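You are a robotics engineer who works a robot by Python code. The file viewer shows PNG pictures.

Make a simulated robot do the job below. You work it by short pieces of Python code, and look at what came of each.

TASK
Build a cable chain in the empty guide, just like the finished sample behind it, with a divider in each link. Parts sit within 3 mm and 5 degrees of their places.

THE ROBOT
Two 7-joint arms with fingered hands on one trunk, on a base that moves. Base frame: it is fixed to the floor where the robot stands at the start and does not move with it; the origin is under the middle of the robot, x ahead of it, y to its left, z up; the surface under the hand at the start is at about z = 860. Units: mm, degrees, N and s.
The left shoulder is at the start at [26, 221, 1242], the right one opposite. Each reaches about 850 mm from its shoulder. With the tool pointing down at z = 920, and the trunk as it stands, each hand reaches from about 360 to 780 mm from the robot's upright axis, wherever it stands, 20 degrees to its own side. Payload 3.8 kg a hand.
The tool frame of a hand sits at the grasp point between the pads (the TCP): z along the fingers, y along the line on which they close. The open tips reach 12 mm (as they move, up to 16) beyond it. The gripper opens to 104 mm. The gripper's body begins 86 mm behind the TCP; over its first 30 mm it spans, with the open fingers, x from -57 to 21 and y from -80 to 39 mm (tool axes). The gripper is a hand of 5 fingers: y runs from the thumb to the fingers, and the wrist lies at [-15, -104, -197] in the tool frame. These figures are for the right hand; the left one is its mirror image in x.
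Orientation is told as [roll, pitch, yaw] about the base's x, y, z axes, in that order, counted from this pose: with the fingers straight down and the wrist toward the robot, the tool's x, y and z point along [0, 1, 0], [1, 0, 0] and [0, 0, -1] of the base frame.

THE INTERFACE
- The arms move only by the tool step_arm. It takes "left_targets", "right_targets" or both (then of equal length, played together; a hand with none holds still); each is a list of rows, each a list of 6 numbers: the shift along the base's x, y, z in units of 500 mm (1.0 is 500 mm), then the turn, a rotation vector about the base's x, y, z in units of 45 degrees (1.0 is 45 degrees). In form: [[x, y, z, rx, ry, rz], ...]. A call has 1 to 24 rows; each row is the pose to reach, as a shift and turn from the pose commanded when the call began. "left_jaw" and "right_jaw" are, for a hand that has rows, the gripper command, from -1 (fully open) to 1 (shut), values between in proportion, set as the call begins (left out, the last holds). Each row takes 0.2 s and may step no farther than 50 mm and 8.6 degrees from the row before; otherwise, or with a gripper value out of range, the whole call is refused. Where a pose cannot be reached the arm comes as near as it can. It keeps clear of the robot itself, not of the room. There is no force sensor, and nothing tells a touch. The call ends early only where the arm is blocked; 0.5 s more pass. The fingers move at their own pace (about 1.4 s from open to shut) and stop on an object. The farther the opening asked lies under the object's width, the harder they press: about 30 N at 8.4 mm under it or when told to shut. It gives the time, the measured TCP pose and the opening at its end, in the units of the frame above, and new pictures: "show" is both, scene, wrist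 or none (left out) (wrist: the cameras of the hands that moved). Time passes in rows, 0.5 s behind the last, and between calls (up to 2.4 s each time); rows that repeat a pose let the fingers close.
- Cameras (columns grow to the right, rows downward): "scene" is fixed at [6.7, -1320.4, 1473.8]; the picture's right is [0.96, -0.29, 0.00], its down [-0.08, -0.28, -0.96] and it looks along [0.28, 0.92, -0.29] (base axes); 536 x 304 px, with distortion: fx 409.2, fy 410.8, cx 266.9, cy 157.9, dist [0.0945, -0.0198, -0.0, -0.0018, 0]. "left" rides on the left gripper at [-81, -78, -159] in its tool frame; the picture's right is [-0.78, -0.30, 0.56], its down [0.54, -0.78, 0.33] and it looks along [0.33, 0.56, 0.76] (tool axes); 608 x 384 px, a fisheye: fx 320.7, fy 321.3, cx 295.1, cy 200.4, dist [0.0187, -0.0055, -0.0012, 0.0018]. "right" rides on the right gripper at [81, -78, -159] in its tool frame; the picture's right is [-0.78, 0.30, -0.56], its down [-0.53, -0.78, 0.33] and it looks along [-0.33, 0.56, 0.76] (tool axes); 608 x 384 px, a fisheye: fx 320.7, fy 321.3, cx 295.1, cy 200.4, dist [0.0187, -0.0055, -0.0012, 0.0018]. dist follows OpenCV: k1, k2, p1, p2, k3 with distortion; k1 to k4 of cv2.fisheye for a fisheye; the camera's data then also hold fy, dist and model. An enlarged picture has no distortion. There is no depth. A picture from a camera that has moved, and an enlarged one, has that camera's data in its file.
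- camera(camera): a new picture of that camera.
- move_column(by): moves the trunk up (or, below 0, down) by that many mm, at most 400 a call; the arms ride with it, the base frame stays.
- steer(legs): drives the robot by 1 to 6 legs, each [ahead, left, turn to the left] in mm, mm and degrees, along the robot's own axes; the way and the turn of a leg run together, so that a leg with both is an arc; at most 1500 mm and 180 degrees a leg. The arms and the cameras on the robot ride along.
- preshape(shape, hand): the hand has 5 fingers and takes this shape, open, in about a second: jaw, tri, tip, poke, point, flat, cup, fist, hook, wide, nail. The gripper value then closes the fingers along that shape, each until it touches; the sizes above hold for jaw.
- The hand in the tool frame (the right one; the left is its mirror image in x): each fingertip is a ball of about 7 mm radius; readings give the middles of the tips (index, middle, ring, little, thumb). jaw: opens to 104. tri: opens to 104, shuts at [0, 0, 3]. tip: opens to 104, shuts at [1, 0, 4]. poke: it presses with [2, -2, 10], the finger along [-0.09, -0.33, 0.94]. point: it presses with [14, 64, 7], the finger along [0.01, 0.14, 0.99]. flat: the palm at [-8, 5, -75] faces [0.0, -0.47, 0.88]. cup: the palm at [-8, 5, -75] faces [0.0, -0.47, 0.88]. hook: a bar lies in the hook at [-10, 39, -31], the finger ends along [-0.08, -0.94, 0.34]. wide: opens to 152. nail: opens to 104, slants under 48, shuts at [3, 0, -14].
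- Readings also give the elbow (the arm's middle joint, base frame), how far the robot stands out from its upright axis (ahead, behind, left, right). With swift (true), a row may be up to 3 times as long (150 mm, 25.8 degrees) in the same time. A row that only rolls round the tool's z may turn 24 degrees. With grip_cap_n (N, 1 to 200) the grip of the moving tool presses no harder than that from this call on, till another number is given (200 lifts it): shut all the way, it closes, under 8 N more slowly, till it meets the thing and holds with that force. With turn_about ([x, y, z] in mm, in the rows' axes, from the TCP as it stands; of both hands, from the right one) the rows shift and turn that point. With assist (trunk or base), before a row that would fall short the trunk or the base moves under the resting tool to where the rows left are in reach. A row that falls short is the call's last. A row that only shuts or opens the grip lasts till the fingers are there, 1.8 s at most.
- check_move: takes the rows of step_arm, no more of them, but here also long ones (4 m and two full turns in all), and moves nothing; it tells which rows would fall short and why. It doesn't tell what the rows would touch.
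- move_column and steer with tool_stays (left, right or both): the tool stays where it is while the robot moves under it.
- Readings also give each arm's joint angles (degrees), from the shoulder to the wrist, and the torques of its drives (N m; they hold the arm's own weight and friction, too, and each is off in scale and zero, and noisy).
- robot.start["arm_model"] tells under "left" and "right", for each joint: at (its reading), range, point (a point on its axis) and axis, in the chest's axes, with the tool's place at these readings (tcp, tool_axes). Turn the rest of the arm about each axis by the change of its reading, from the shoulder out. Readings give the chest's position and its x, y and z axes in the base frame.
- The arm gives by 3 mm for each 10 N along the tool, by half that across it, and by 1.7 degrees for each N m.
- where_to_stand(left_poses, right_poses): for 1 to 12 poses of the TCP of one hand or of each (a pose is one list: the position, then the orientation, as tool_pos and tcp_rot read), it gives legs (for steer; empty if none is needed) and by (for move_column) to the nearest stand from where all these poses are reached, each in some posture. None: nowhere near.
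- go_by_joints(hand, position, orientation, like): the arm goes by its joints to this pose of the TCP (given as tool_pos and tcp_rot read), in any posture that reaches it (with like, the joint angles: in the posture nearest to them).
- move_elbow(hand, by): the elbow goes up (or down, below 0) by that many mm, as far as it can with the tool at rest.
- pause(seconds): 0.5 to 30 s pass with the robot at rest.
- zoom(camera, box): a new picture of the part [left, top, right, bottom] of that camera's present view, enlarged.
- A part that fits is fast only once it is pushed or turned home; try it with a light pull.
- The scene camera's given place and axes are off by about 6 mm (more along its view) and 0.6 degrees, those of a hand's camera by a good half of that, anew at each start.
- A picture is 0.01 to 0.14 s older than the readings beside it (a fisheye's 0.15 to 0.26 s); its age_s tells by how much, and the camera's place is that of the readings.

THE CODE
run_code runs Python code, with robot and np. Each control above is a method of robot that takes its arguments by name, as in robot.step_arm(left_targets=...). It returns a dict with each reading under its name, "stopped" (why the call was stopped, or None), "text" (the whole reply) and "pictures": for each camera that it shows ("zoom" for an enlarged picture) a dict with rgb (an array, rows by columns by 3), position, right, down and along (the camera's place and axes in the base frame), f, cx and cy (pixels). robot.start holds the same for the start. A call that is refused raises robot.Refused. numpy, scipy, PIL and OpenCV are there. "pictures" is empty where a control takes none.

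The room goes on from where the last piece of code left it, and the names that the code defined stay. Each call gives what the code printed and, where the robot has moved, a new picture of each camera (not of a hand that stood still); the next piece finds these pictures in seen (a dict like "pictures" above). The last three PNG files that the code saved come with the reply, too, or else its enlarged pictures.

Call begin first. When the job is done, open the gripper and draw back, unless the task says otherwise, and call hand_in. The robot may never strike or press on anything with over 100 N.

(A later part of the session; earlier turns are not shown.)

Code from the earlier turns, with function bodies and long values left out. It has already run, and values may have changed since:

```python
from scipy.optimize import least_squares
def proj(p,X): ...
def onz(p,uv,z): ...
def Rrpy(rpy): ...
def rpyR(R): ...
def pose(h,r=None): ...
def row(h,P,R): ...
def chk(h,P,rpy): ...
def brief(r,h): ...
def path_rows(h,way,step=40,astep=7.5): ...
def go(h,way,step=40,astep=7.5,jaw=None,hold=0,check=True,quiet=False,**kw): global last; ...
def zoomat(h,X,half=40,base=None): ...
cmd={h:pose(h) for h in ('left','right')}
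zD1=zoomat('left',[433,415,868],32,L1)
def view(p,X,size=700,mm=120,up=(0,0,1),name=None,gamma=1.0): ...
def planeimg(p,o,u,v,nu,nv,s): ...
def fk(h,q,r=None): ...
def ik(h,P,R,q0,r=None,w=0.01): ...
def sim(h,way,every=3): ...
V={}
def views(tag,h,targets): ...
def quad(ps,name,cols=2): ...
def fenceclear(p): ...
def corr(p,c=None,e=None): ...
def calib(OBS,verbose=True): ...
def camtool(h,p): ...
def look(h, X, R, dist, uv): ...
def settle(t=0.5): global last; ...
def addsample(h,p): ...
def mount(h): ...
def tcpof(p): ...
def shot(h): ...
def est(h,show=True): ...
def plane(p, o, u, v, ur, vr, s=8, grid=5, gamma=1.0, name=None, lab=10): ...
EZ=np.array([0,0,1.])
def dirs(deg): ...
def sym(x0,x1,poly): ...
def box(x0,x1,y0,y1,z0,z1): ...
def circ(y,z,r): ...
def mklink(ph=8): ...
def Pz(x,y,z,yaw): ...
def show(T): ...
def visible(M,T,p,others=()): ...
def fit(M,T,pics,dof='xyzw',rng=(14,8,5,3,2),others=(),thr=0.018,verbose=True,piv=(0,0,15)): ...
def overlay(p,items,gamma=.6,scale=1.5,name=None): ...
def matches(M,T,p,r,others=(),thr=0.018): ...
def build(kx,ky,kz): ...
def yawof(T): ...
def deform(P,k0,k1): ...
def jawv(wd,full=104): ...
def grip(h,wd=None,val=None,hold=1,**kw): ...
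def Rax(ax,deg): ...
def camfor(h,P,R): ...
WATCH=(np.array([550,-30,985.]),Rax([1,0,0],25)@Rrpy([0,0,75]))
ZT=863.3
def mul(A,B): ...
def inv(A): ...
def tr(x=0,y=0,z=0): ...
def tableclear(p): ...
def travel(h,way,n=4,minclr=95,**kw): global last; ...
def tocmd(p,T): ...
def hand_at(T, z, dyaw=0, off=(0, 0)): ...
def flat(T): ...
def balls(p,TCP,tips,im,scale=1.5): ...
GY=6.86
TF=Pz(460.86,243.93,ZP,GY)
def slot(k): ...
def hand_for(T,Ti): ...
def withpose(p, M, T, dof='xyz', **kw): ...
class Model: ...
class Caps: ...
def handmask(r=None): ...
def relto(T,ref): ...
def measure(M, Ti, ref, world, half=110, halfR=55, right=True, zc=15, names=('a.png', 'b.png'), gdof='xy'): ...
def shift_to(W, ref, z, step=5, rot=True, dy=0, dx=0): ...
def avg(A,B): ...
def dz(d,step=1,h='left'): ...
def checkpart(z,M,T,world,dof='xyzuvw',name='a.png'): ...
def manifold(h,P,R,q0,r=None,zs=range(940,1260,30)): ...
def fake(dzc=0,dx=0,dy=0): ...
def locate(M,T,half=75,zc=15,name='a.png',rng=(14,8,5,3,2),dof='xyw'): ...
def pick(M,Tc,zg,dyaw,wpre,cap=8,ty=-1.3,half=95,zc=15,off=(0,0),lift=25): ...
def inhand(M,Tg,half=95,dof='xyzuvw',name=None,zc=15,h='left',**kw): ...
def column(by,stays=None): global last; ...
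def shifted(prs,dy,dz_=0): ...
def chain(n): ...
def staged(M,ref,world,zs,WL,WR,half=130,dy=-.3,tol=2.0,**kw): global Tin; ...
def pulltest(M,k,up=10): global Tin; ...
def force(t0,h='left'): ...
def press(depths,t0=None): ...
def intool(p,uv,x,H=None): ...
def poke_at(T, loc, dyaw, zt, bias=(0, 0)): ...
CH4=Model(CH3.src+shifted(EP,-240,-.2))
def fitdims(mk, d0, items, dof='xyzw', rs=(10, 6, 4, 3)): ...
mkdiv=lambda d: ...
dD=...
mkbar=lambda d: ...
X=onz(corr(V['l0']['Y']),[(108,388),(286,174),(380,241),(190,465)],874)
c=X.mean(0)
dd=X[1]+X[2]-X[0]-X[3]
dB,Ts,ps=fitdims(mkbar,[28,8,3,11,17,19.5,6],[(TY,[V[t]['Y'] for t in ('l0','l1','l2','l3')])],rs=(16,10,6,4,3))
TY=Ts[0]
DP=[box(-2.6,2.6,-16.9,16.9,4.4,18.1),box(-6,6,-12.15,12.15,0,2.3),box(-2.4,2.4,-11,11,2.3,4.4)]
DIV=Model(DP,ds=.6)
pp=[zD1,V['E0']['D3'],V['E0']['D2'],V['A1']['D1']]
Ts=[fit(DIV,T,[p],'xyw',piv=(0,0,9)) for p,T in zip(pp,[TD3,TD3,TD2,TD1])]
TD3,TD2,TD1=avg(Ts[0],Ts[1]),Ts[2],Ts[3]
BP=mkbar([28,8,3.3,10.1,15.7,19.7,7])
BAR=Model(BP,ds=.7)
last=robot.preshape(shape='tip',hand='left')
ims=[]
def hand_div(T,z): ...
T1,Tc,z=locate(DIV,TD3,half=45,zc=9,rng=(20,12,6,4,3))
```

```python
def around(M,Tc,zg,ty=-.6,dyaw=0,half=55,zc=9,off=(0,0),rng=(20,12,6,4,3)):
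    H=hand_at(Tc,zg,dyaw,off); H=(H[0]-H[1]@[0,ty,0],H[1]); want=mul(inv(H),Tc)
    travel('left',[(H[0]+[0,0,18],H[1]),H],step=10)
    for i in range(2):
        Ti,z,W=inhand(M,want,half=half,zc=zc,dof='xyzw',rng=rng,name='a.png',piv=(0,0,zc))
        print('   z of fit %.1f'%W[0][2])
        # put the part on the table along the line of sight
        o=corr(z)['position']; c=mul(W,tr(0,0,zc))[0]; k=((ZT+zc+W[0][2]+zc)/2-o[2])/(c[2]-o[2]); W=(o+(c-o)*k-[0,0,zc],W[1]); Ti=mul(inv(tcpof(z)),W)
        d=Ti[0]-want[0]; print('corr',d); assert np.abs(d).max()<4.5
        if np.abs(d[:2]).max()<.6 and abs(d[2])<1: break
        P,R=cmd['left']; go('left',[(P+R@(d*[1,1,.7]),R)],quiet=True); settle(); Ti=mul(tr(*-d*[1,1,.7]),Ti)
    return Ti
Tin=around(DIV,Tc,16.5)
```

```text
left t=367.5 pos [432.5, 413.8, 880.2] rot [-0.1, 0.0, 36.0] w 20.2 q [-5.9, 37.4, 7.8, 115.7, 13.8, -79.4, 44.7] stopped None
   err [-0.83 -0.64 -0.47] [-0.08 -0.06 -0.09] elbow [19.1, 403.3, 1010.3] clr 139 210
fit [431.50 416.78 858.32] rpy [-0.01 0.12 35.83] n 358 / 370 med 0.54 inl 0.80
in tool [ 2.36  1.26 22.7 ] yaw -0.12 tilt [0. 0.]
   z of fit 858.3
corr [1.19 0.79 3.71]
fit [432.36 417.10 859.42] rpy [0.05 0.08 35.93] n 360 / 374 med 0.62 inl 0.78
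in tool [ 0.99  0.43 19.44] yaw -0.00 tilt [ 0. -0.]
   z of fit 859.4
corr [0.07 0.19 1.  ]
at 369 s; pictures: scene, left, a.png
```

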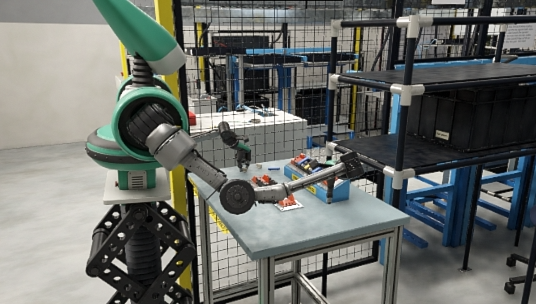

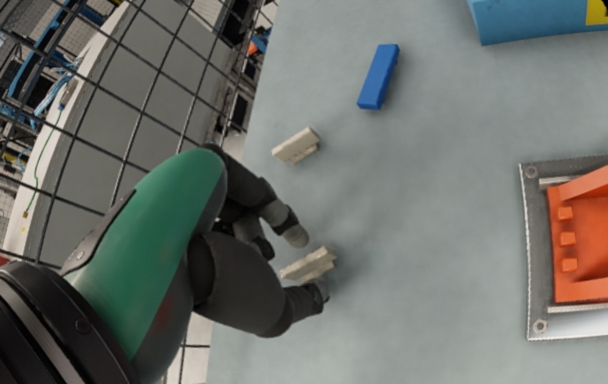

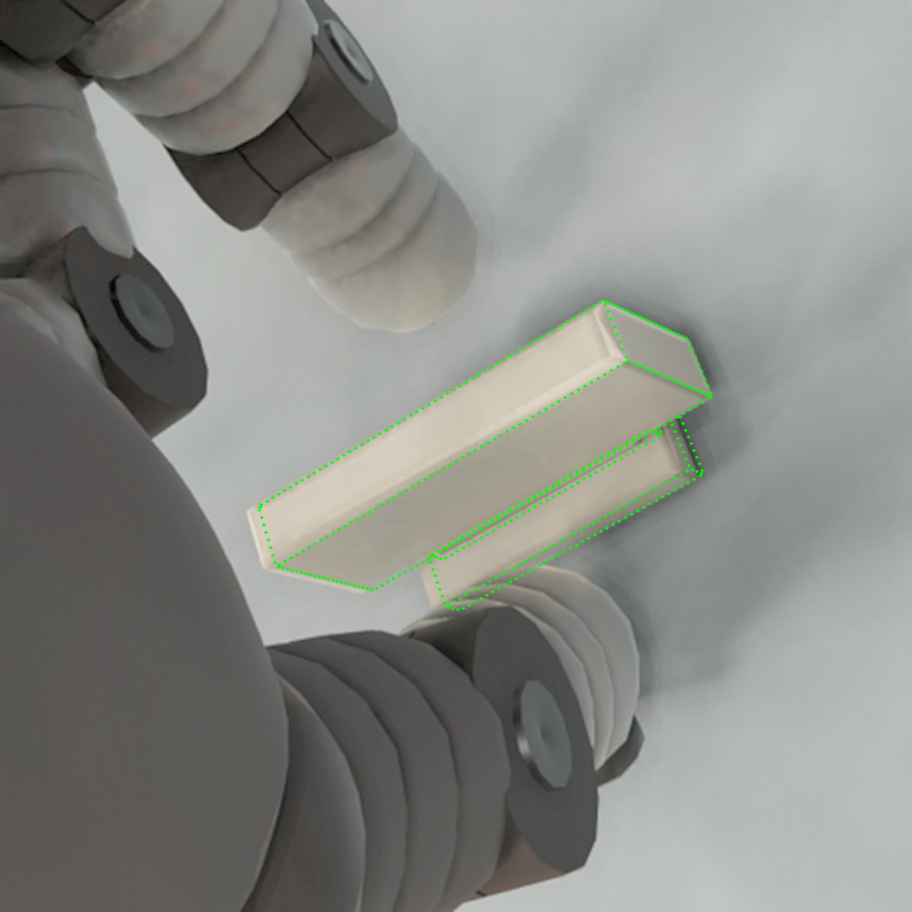

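```python
def centre(M,T,zg,ty=-.6,half=55,zc=9,dyaw=0,off=(0,0),rng=(20,12,6,4,3),n=3):
    for i in range(n):
        b=shot('left'); z=zoomat('left',mul(T,tr(0,0,zc))[0],half,b); Hp=tcpof(z)
        # best guess of the tool's true height from picture pose and reading
        zt=(Hp[0][2]+pose('left')[0][2])/2
        W=fit(M,(T[0]*[1,1,0]+[0,0,ZT+Hp[0][2]-zt],T[1]),[z],'xyw',others=[(handmask(),Hp)],rng=rng,piv=(0,0,zc))
        overlay(z,[(M,W)],name='a.png')
        Ti=mul(inv(Hp),W); H=hand_at(W,zg,dyaw,off); H=(H[0]-H[1]@[0,ty,0],H[1]); d=(H[0]-Hp[0])@Hp[1]
        print('in tool',Ti[0],'corr',d); assert np.abs(d).max()<5
        if (np.abs(d[:2]).max()<.6 and abs(d[2])<.9) or i==n-1: break
        P,R=cmd['left']; go('left',[(P+R@(d*[1,1,.8]),R)],quiet=True); settle()
    return Ti
dz(3.3)
Tin=centre(DIV,TD3,16.5)
```

```text
fit [431.35 414.20 863.50] rpy [0.00 0.00 36.79] n 321 / 354 med 0.84 inl 0.67
in tool [-0.32 -2.17 17.2 ] corr [-0.31 -1.57  0.7 ]
fit [431.90 414.44 863.58] rpy [0.00 0.00 36.56] n 313 / 379 med 0.68 inl 0.72
in tool [-0.86 -1.34 16.08] corr [-0.84 -0.76 -0.42]
fit [430.69 414.16 864.01] rpy [0.00 0.00 36.00] n 366 / 396 med 0.88 inl 0.73
in tool [ 0.49  0.36 16.81] corr [0.48 0.9  0.31]
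at 373 s; pictures: scene, a.png
```

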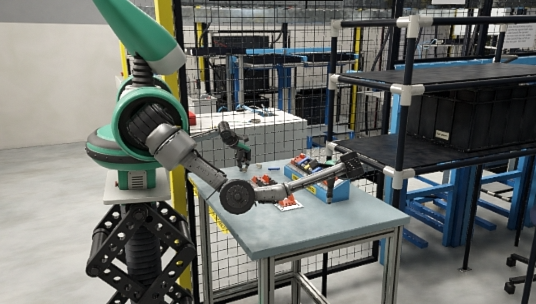

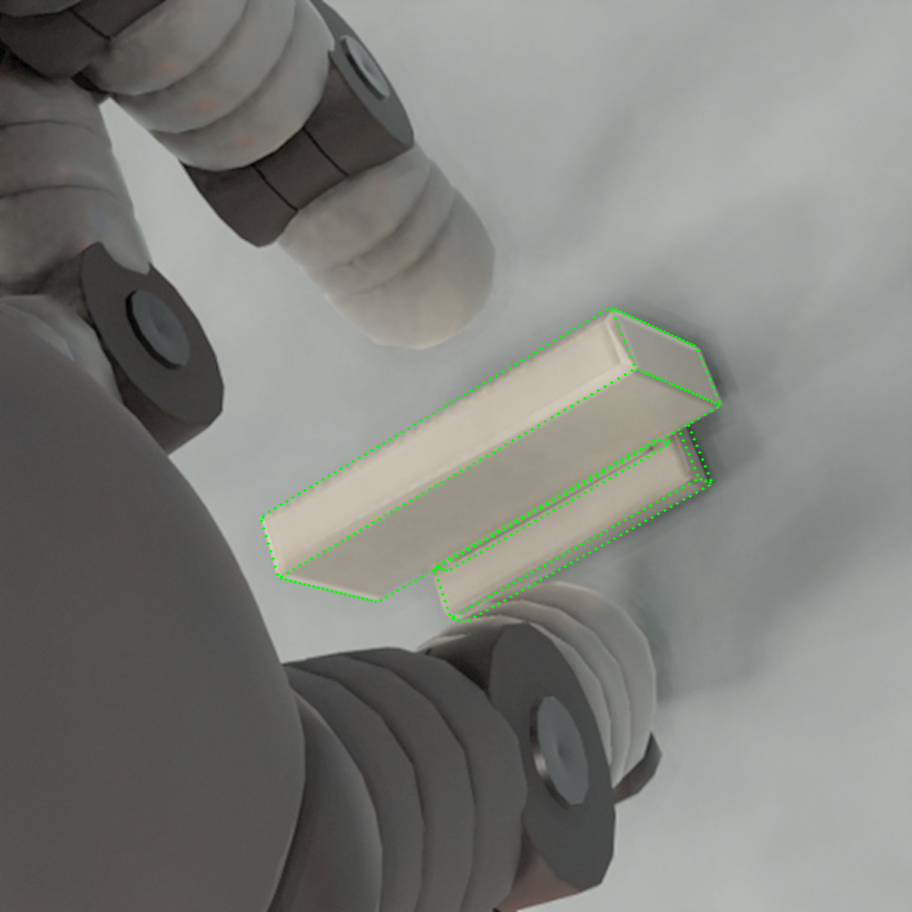

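```python
P,R=cmd['left']; go('left',[(P+R@[.3,.5,0],R)],quiet=True); Tin=mul(tr(-.3,-.5,0),Tin)
grip('left',10,grip_cap_n=5); grip('left',2.5,hold=3)
def held(M,Ti,half=55,zc=9,dof='xyuvw',name='a.png',rng=(16,10,6,4,3),**kw):
    return inhand(M,Ti,half=half,zc=zc,dof=dof,name=name,rng=rng,piv=(0,0,zc),**kw)
Tin,z,W=held(DIV,Tin,name='b.png')
dz(5,step=2.5); dz(15,step=5); print(last['left_gripper_width'],last['left_fingertips'])
Tin,z,W=held(DIV,Tin)
```

```text
w 8.2 [[-1.3, 11.8, 3.3], [9.1, -2.6, -47.0], [25.2, -7.4, -55.1], [37.7, -8.7, -61.5], [0.5, -12.7, 2.6]]
w 6.0 [[-0.8, 7.7, 3.5], [8.4, -3.3, -56.3], [25.8, -6.0, -64.8], [36.6, -6.2, -69.4], [-1.2, -8.4, 2.0]]
fit [430.34 413.64 864.03] rpy [-0.92 2.27 33.86] n 181 / 201 med 0.50 inl 0.79
in tool [ 0.27 -0.24 16.8 ] yaw -2.10 tilt [-0.86  2.05]
6.0 [[-0.8, 7.7, 3.5], [8.4, -3.3, -56.3], [25.8, -6.0, -64.8], [36.6, -6.2, -69.4], [-1.2, -8.4, 2.0]]
fit [430.79 414.37 883.99] rpy [0.77 1.75 34.47] n 181 / 196 med 0.53 inl 0.77
in tool [ 0.95  0.06 16.81] yaw -1.58 tilt [0.81 1.57]
at 380 s; pictures: scene, left, b.png, a.png
```

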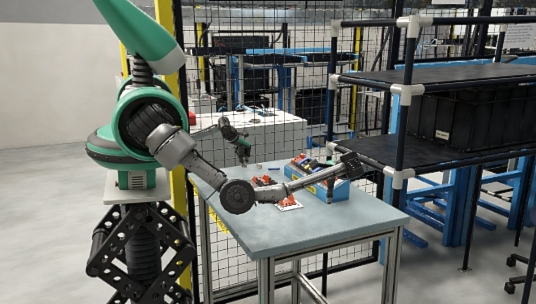

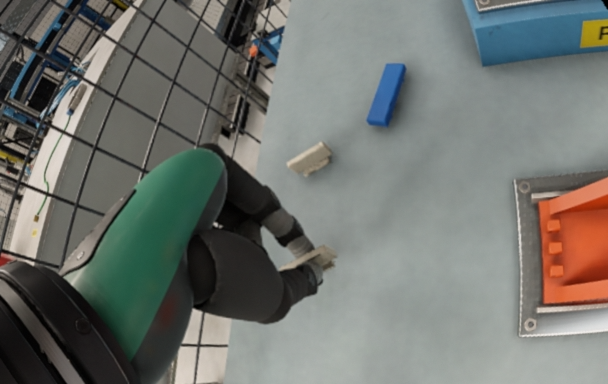

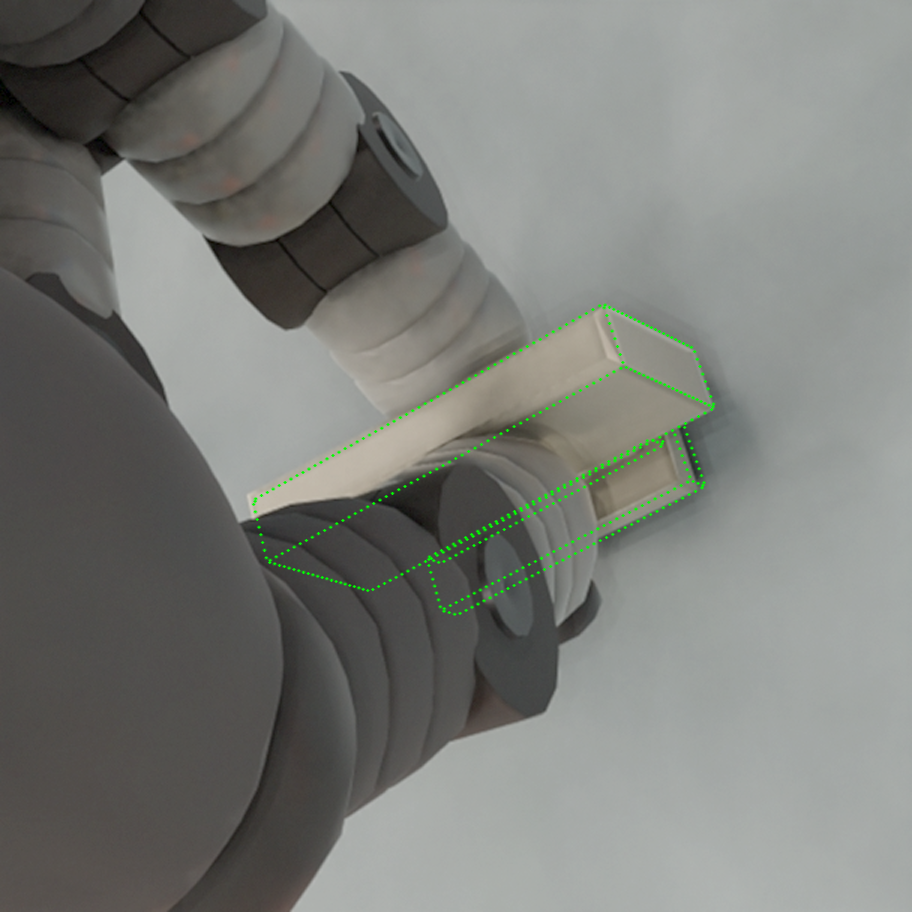

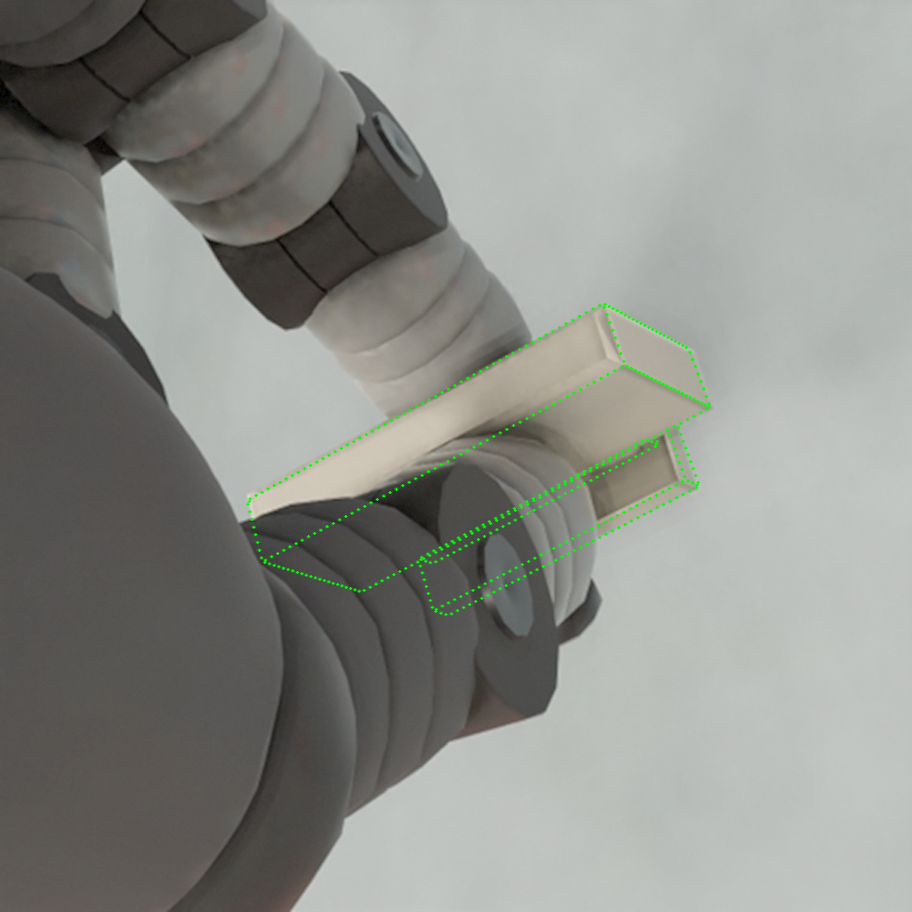

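```python
def handmask(r=None):
    r=r or last; t=np.array(r['left_fingertips']); S_=[]
    for i in (0,1):
        if t[i][2]>-20:
            k=20 if r['left_shape']=='tri' else 15
            S_+=[(t[i]+[0,1,0],t[i]+[0,k,-26],7.3),(t[i]+[0,k,-26],[t[i][0],35,-75],10)]
    if t[4][2]>-20: S_+=[(t[4],t[4]+[0,-8,-22],7.5),(t[4]+[0,-8,-22],[0,-35,-55],10.5)]
    S_+=[([2,-33,-60],[5,-15,-100],21),([10,30,-75],[10,-40,-130],25),([30,20,-36],[40,-5,-45],11)]
    return Caps(S_)
def register(p,world,dof,others,rng=(12,7,4,3,2)):
    Tg=fit(world[0][0],world[0][1],[p],dof,others=others+world[1:],rng=rng,verbose=False); D=mul(world[0][1],inv(Tg)); q=dict(corr(p))
    q['position']=D[0]+D[1]@q['position']
    return q,D
def measure2(M,Ti,ref,world,half=85,halfR=40,zc=9,rng=(14,9,6,4,3),dof='xyzuvw',W0=None):
    b=shot('left'); Hp=tcpof(b); W=mul(Hp,Ti) if W0 is None else W0; mid=(mul(W,tr(0,0,zc))[0]+ref[0])/2
    zl=zoomat('left',mid,half,b); zr=zoomat('right',mid,halfR)
    hm=(handmask(),Hp)
    ql,D=register(zl,world,'xy',[hm,(M,W)]); Hp=mul(D,Hp); hm=(handmask(),Hp)
    if W0 is None: W=mul(D,W)
    qr,_=register(zr,world,'xz',[hm,(M,W)])
    W=fit(M,W,[ql,qr],dof,others=[hm]+world,rng=rng,piv=(0,0,zc))
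    Ti=mul(inv(Hp),W); print('OFF',*relto(W,ref),' in tool',Ti[0])
    for q,nm in ((ql,'a.png'),(qr,'b.png')): overlay(q,[(M,W)]+world,name=nm)
    return Ti,W
def pocket(k): return mul(slot(k),tr(0,-.2,3.3))
P,R=cmd['left']
H=hand_for(mul(pocket(1),tr(0,0,32)),Tin); H=(H[0],Rrpy([0,0,GY+1.6]))
travel('left',[(P+[0,0,45],R),([455,280,950],[0,0,15]),(H[0]+[0,0,22],H[1]),H],step=22,astep=6,n=5,minclr=108)
travel('right',[(WATCH[0]+[0,-10,0],WATCH[1])])
Tin,W=measure2(DIV,Tin,pocket(1),[(CH4,TF)])
```

```text
left t=385.1 pos [466.4, 182.7, 921.8] rot [0.0, 0.0, 8.4] w 7.9 q [16.0, 29.5, -23.2, 120.8, 10.5, -89.1, 40.0] stopped None
   err [-1.24 -0.7   0.29] [ 0.    0.   -0.06] elbow [109.6, 358.8, 993.9] clr 161 134
right t=386.9 pos [551.2, -40.9, 982.9] rot [6.9, -24.1, 73.7] w 103.6 q [41.2, 11.8, -14.9, 75.3, 75.0, -81.6, -54.7] stopped None
   err [ 1.2 -0.9 -2.1] [0.01 0.01 0.18] elbow [223.0, -273.9, 1033.6] clr 795 148
fit [467.17 184.73 905.97] rpy [0.35 2.87 4.80] n 518 / 534 med 0.54 inl 0.86
OFF [-0.81  0.67 33.27] [ 0.4   2.87 -2.07]  in tool [ 0.3  -0.84 15.34]
at 387 s; pictures: scene, right, left, a.png, b.png
```

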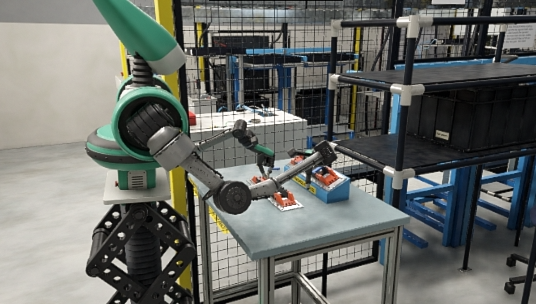

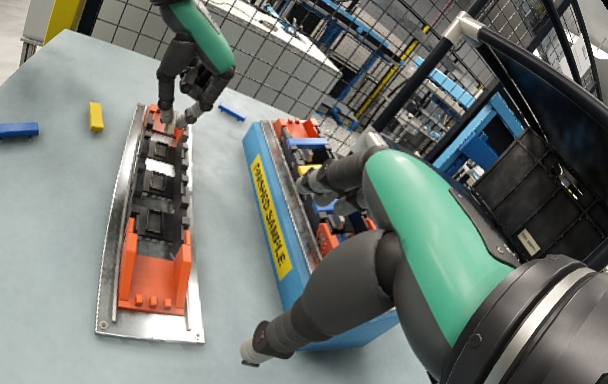

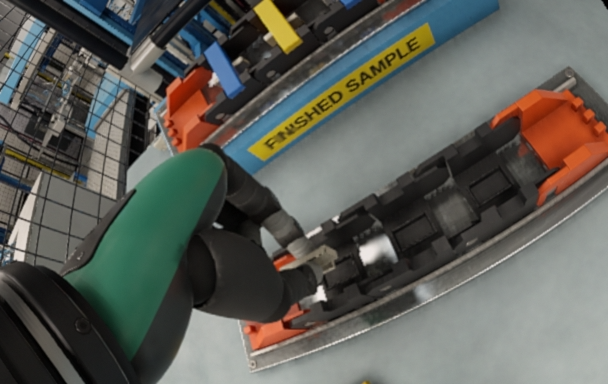

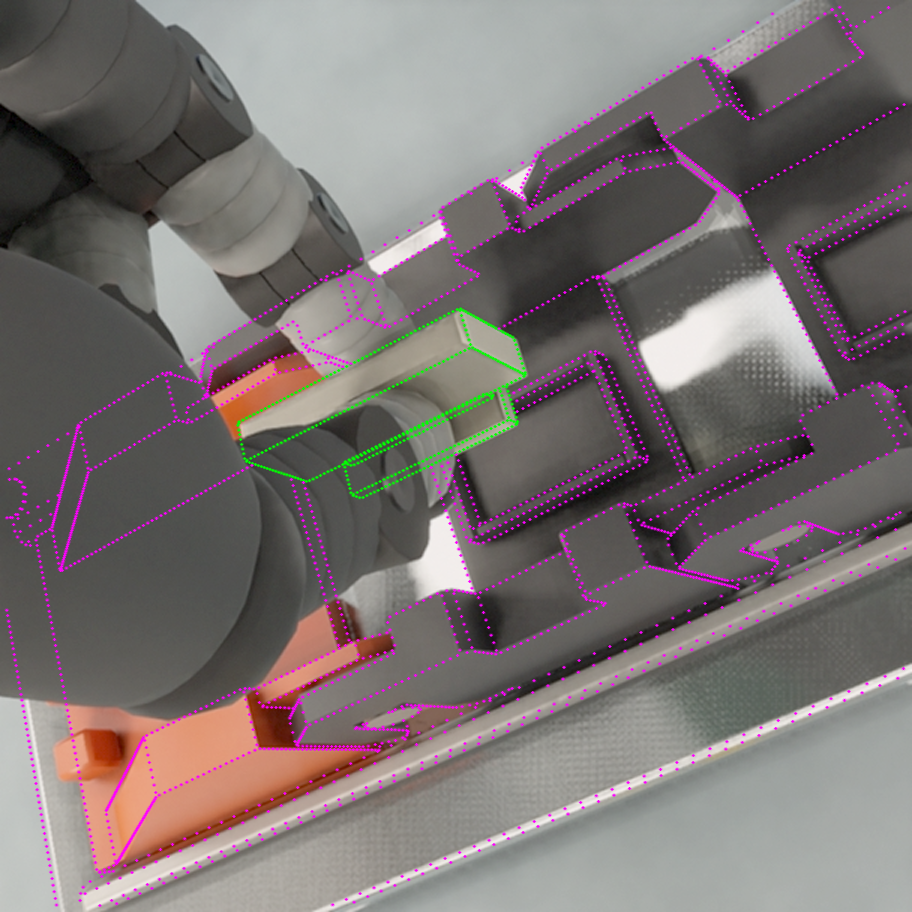

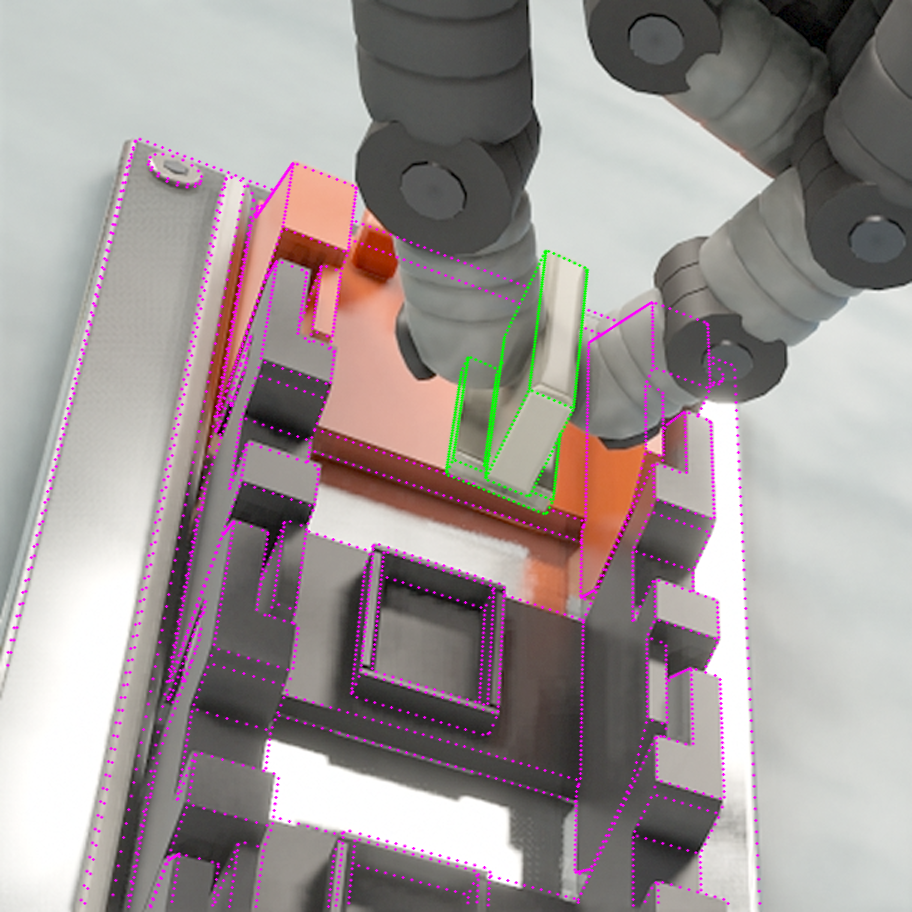

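```python
def down_to(M,ref,world,zs,W,tol=1.5,rotz=6,**kw):
    global Tin
    for zt in zs:
        o=relto(W,ref)[0]
        W=shift_to(W,ref,o[2]-1,rot=o[2]>rotz)
        dz(zt-(o[2]-1),step=3)
        Tin,W=measure2(M,Tin,ref,world,**kw)
        o,r_=relto(W,ref)
        if np.abs(o[:2]).max()>tol or np.abs(r_).max()>5 or abs(o[2]-zt)>2.5: print('HALT'); break
    return W
W=down_to(DIV,pocket(1),[(CH4,TF)],[16,7],W,tol=2)
```

```text
w 4.5 elbow [102.6, 356.6, 989.9]
fit [467.60 184.03 887.80] rpy [0.11 0.66 7.30] n 521 / 534 med 0.60 inl 0.82
OFF [-0.46 -0.08 15.1 ] [0.11 0.66 0.44]  in tool [ 0.66 -0.59 16.52]
w 4.5 elbow [89.5, 355.6, 991.5]
fit [467.66 183.91 880.28] rpy [0.29 -2.56 6.81] n 484 / 513 med 0.71 inl 0.84
OFF [-0.42 -0.2   7.58] [ 0.29 -2.56 -0.04]  in tool [-0.25 -1.41 14.14]
at 393 s; pictures: scene, left, a.png, b.png
```

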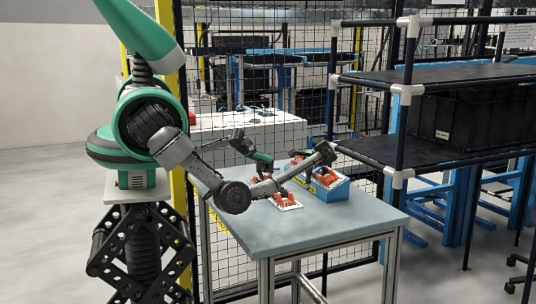

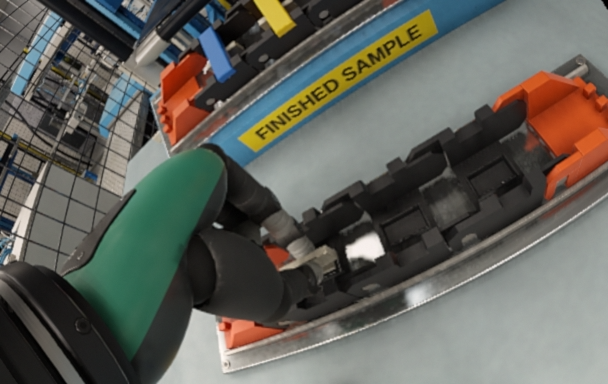

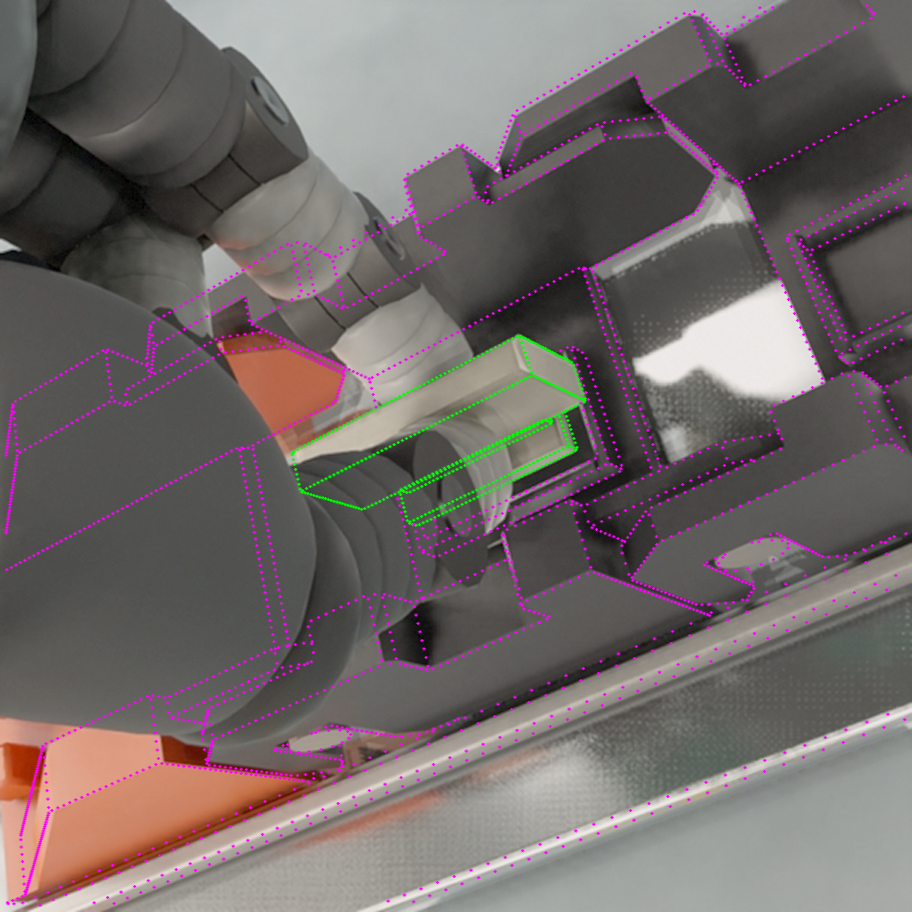

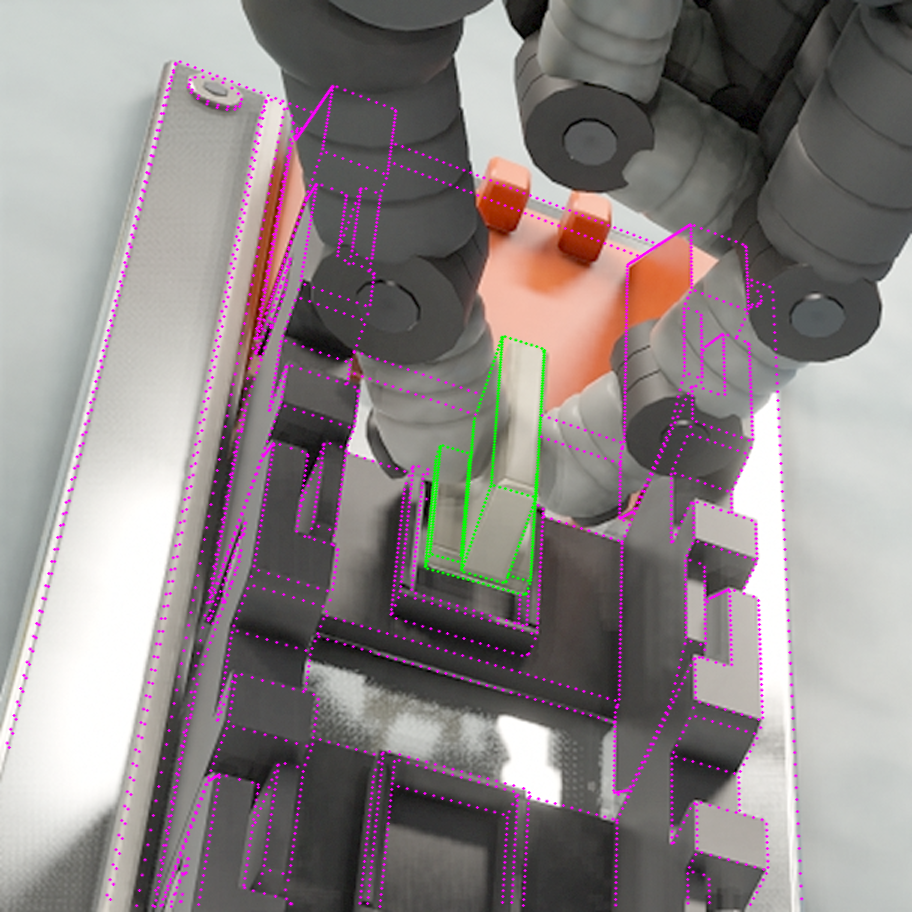

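```python
print(last['left_fingertips'])
W=shift_to(W,pocket(1),6.5,rot=False); t0=np.array(last['left_joint torques'])
dz(-3.5,step=1.5); print(force(t0),last['left_fingertips'])
Tin,W=measure2(DIV,Tin,pocket(1),[(CH4,TF)])
```

```text
[[-1.3, 7.9, 3.6], [7.3, -2.1, -56.5], [24.9, -5.0, -64.5], [36.7, -5.7, -70.5], [0.0, -7.4, 2.9]]
w 4.5 elbow [92.7, 361.5, 986.6]
[-0.16 -0.34  0.01] [[-1.3, 7.9, 3.6], [7.3, -2.1, -56.5], [24.9, -5.0, -64.5], [36.7, -5.7, -70.5], [0.0, -7.4, 2.9]]
fit [467.51 183.41 875.64] rpy [0.12 -2.89 7.25] n 414 / 463 med 0.68 inl 0.72
OFF [-0.63 -0.68  2.94] [ 0.13 -2.88  0.39]  in tool [ 0.24 -0.84 15.98]
at 396 s; pictures: scene, left, a.png, b.png
```

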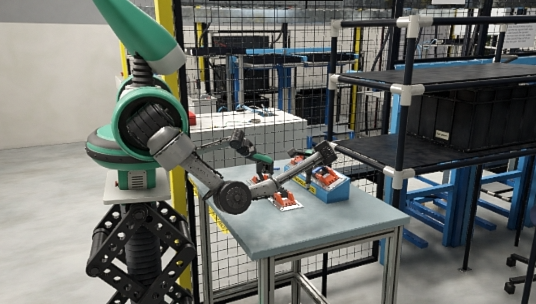

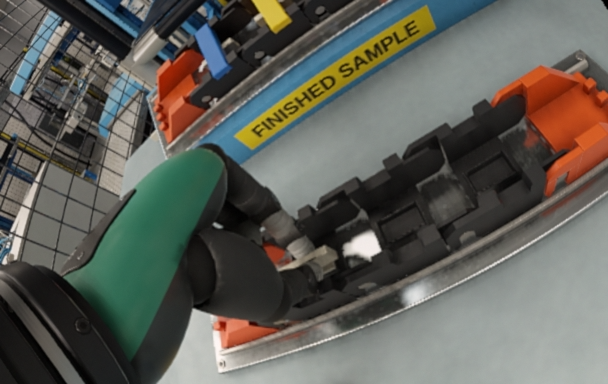

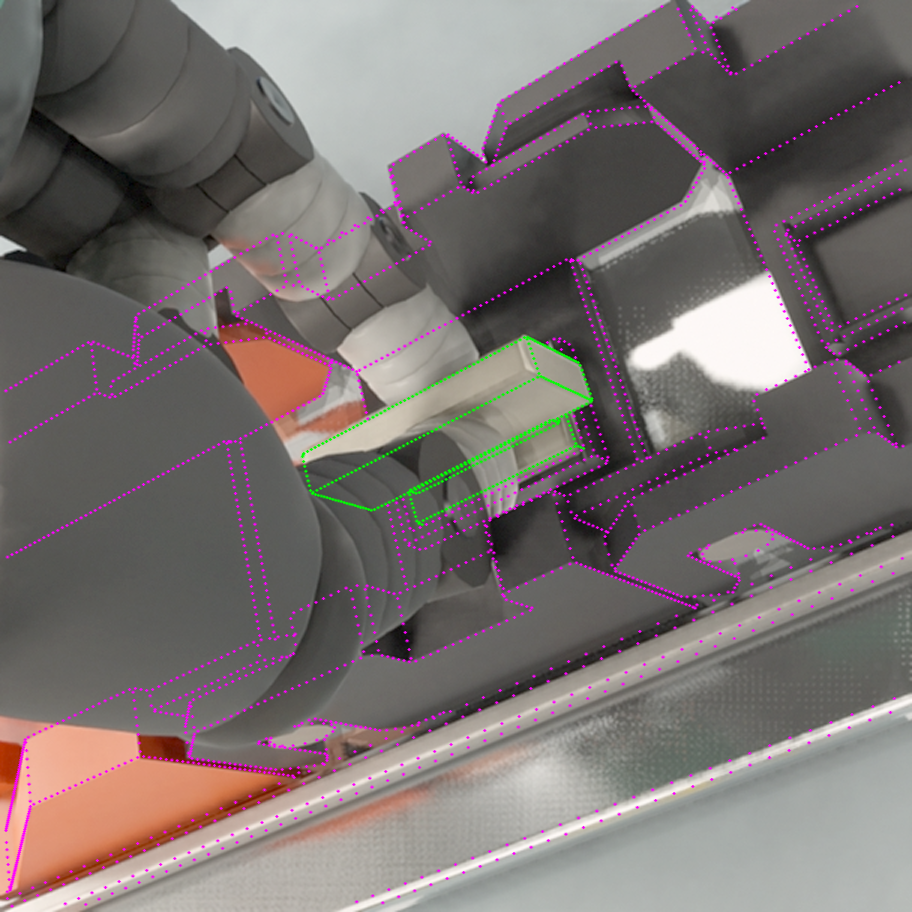

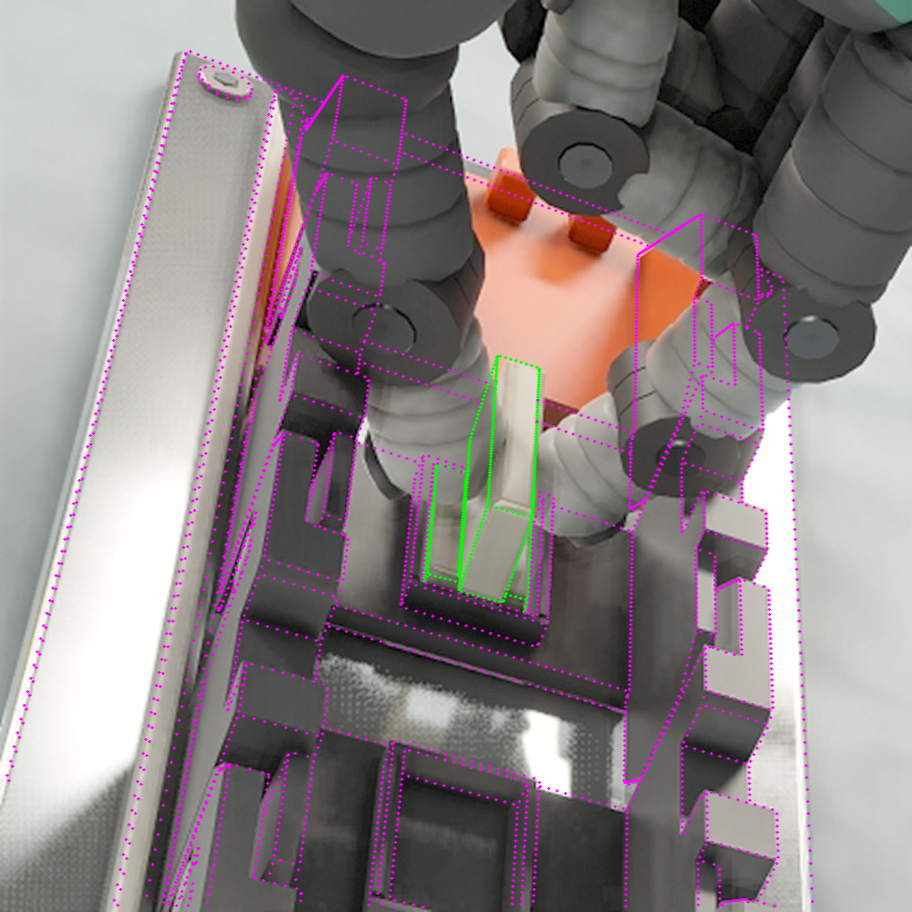

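```python
W=shift_to(W,pocket(1),2.4,rot=False); t0=np.array(last['left_joint torques'])
dz(-2.2,step=1); print(force(t0),last['left_fingertips'])
Tin,W=measure2(DIV,Tin,pocket(1),[(CH4,TF)])
```

```text
w 4.5 elbow [87.1, 358.1, 991.6]
[0.32 0.23 0.26] [[-1.3, 7.9, 3.6], [7.3, -2.1, -56.5], [24.9, -5.0, -64.5], [36.7, -5.7, -70.5], [0.0, -7.4, 2.9]]
fit [468.50 183.96 873.74] rpy [0.50 -2.91 7.02] n 433 / 470 med 0.65 inl 0.80
OFF [ 0.43 -0.25  1.04] [ 0.5  -2.91  0.17]  in tool [ 0.26 -0.78 15.89]
at 398 s; pictures: scene, a.png, b.png
```

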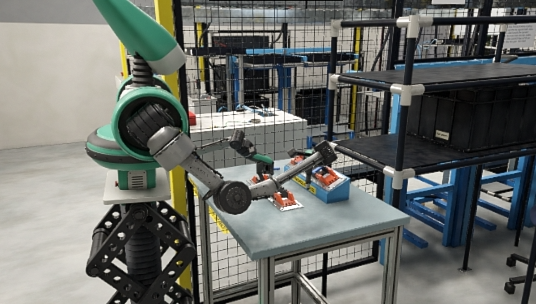

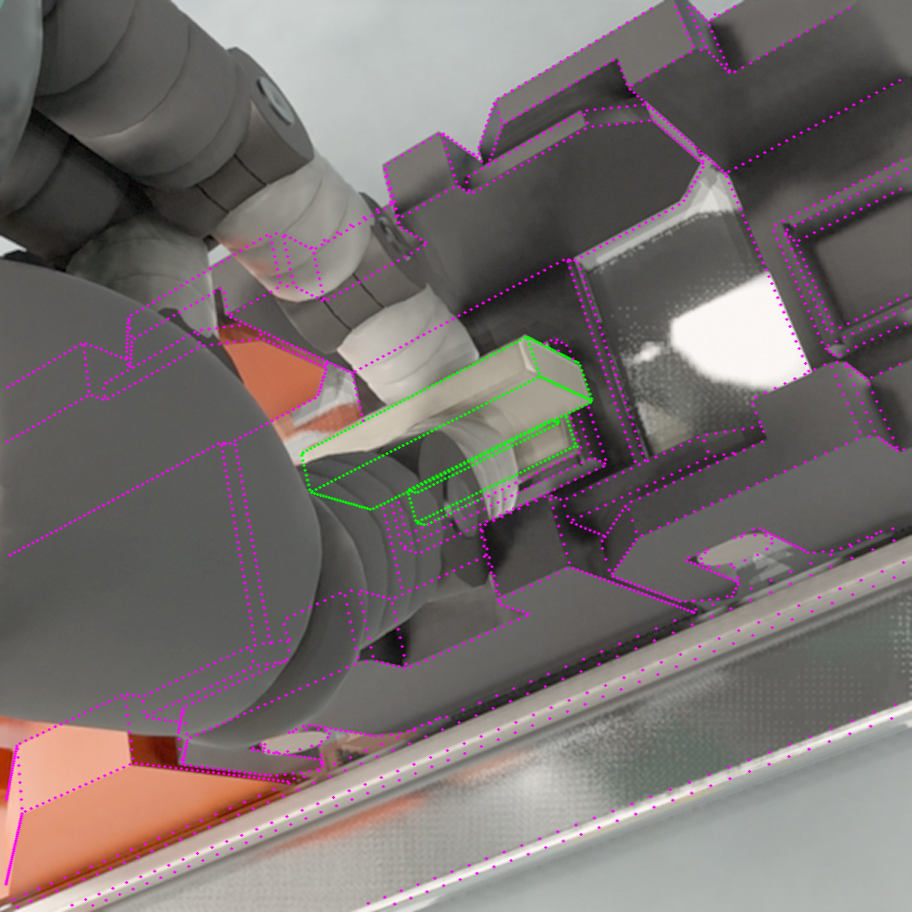

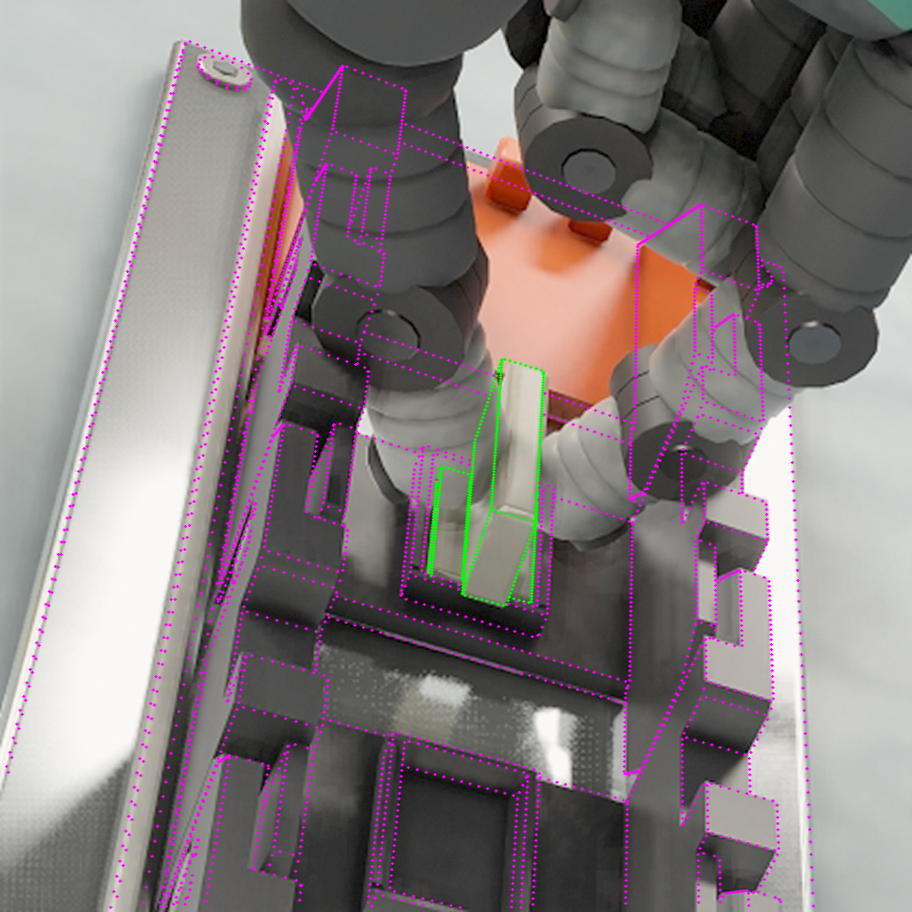

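```python
dz(-.7); grip('left',9.5,hold=2)
dz(8,step=2); grip('left',14); dz(35,step=8); grip('left',24)
_,KD1=measure2(DIV,Tin,pocket(1),[(CH4,TF)],W0=pocket(1))
```

```text
w 8.3 [[-1.0, 8.9, 3.5], [7.3, -2.1, -56.5], [24.9, -5.0, -64.5], [36.7, -5.7, -70.5], [0.0, -10.3, 1.9]]
w 17.0 [[-0.4, 9.9, 1.9], [8.4, -3.1, -51.2], [25.2, -5.6, -58.7], [35.6, -8.5, -63.6], [-0.5, -9.0, 1.2]]
w 20.1 [[0.3, 19.2, 3.8], [9.8, -3.8, -46.9], [25.0, -7.3, -55.8], [36.2, -8.2, -61.6], [-0.2, -19.8, 3.2]]
fit [468.47 184.57 872.94] rpy [0.96 -0.65 7.45] n 750 / 792 med 0.65 inl 0.91
OFF [0.46 0.36 0.24] [ 0.96 -0.65  0.6 ]  in tool [ 1.22 -3.81 59.35]
at 408 s; pictures: scene, left, a.png, b.png
```

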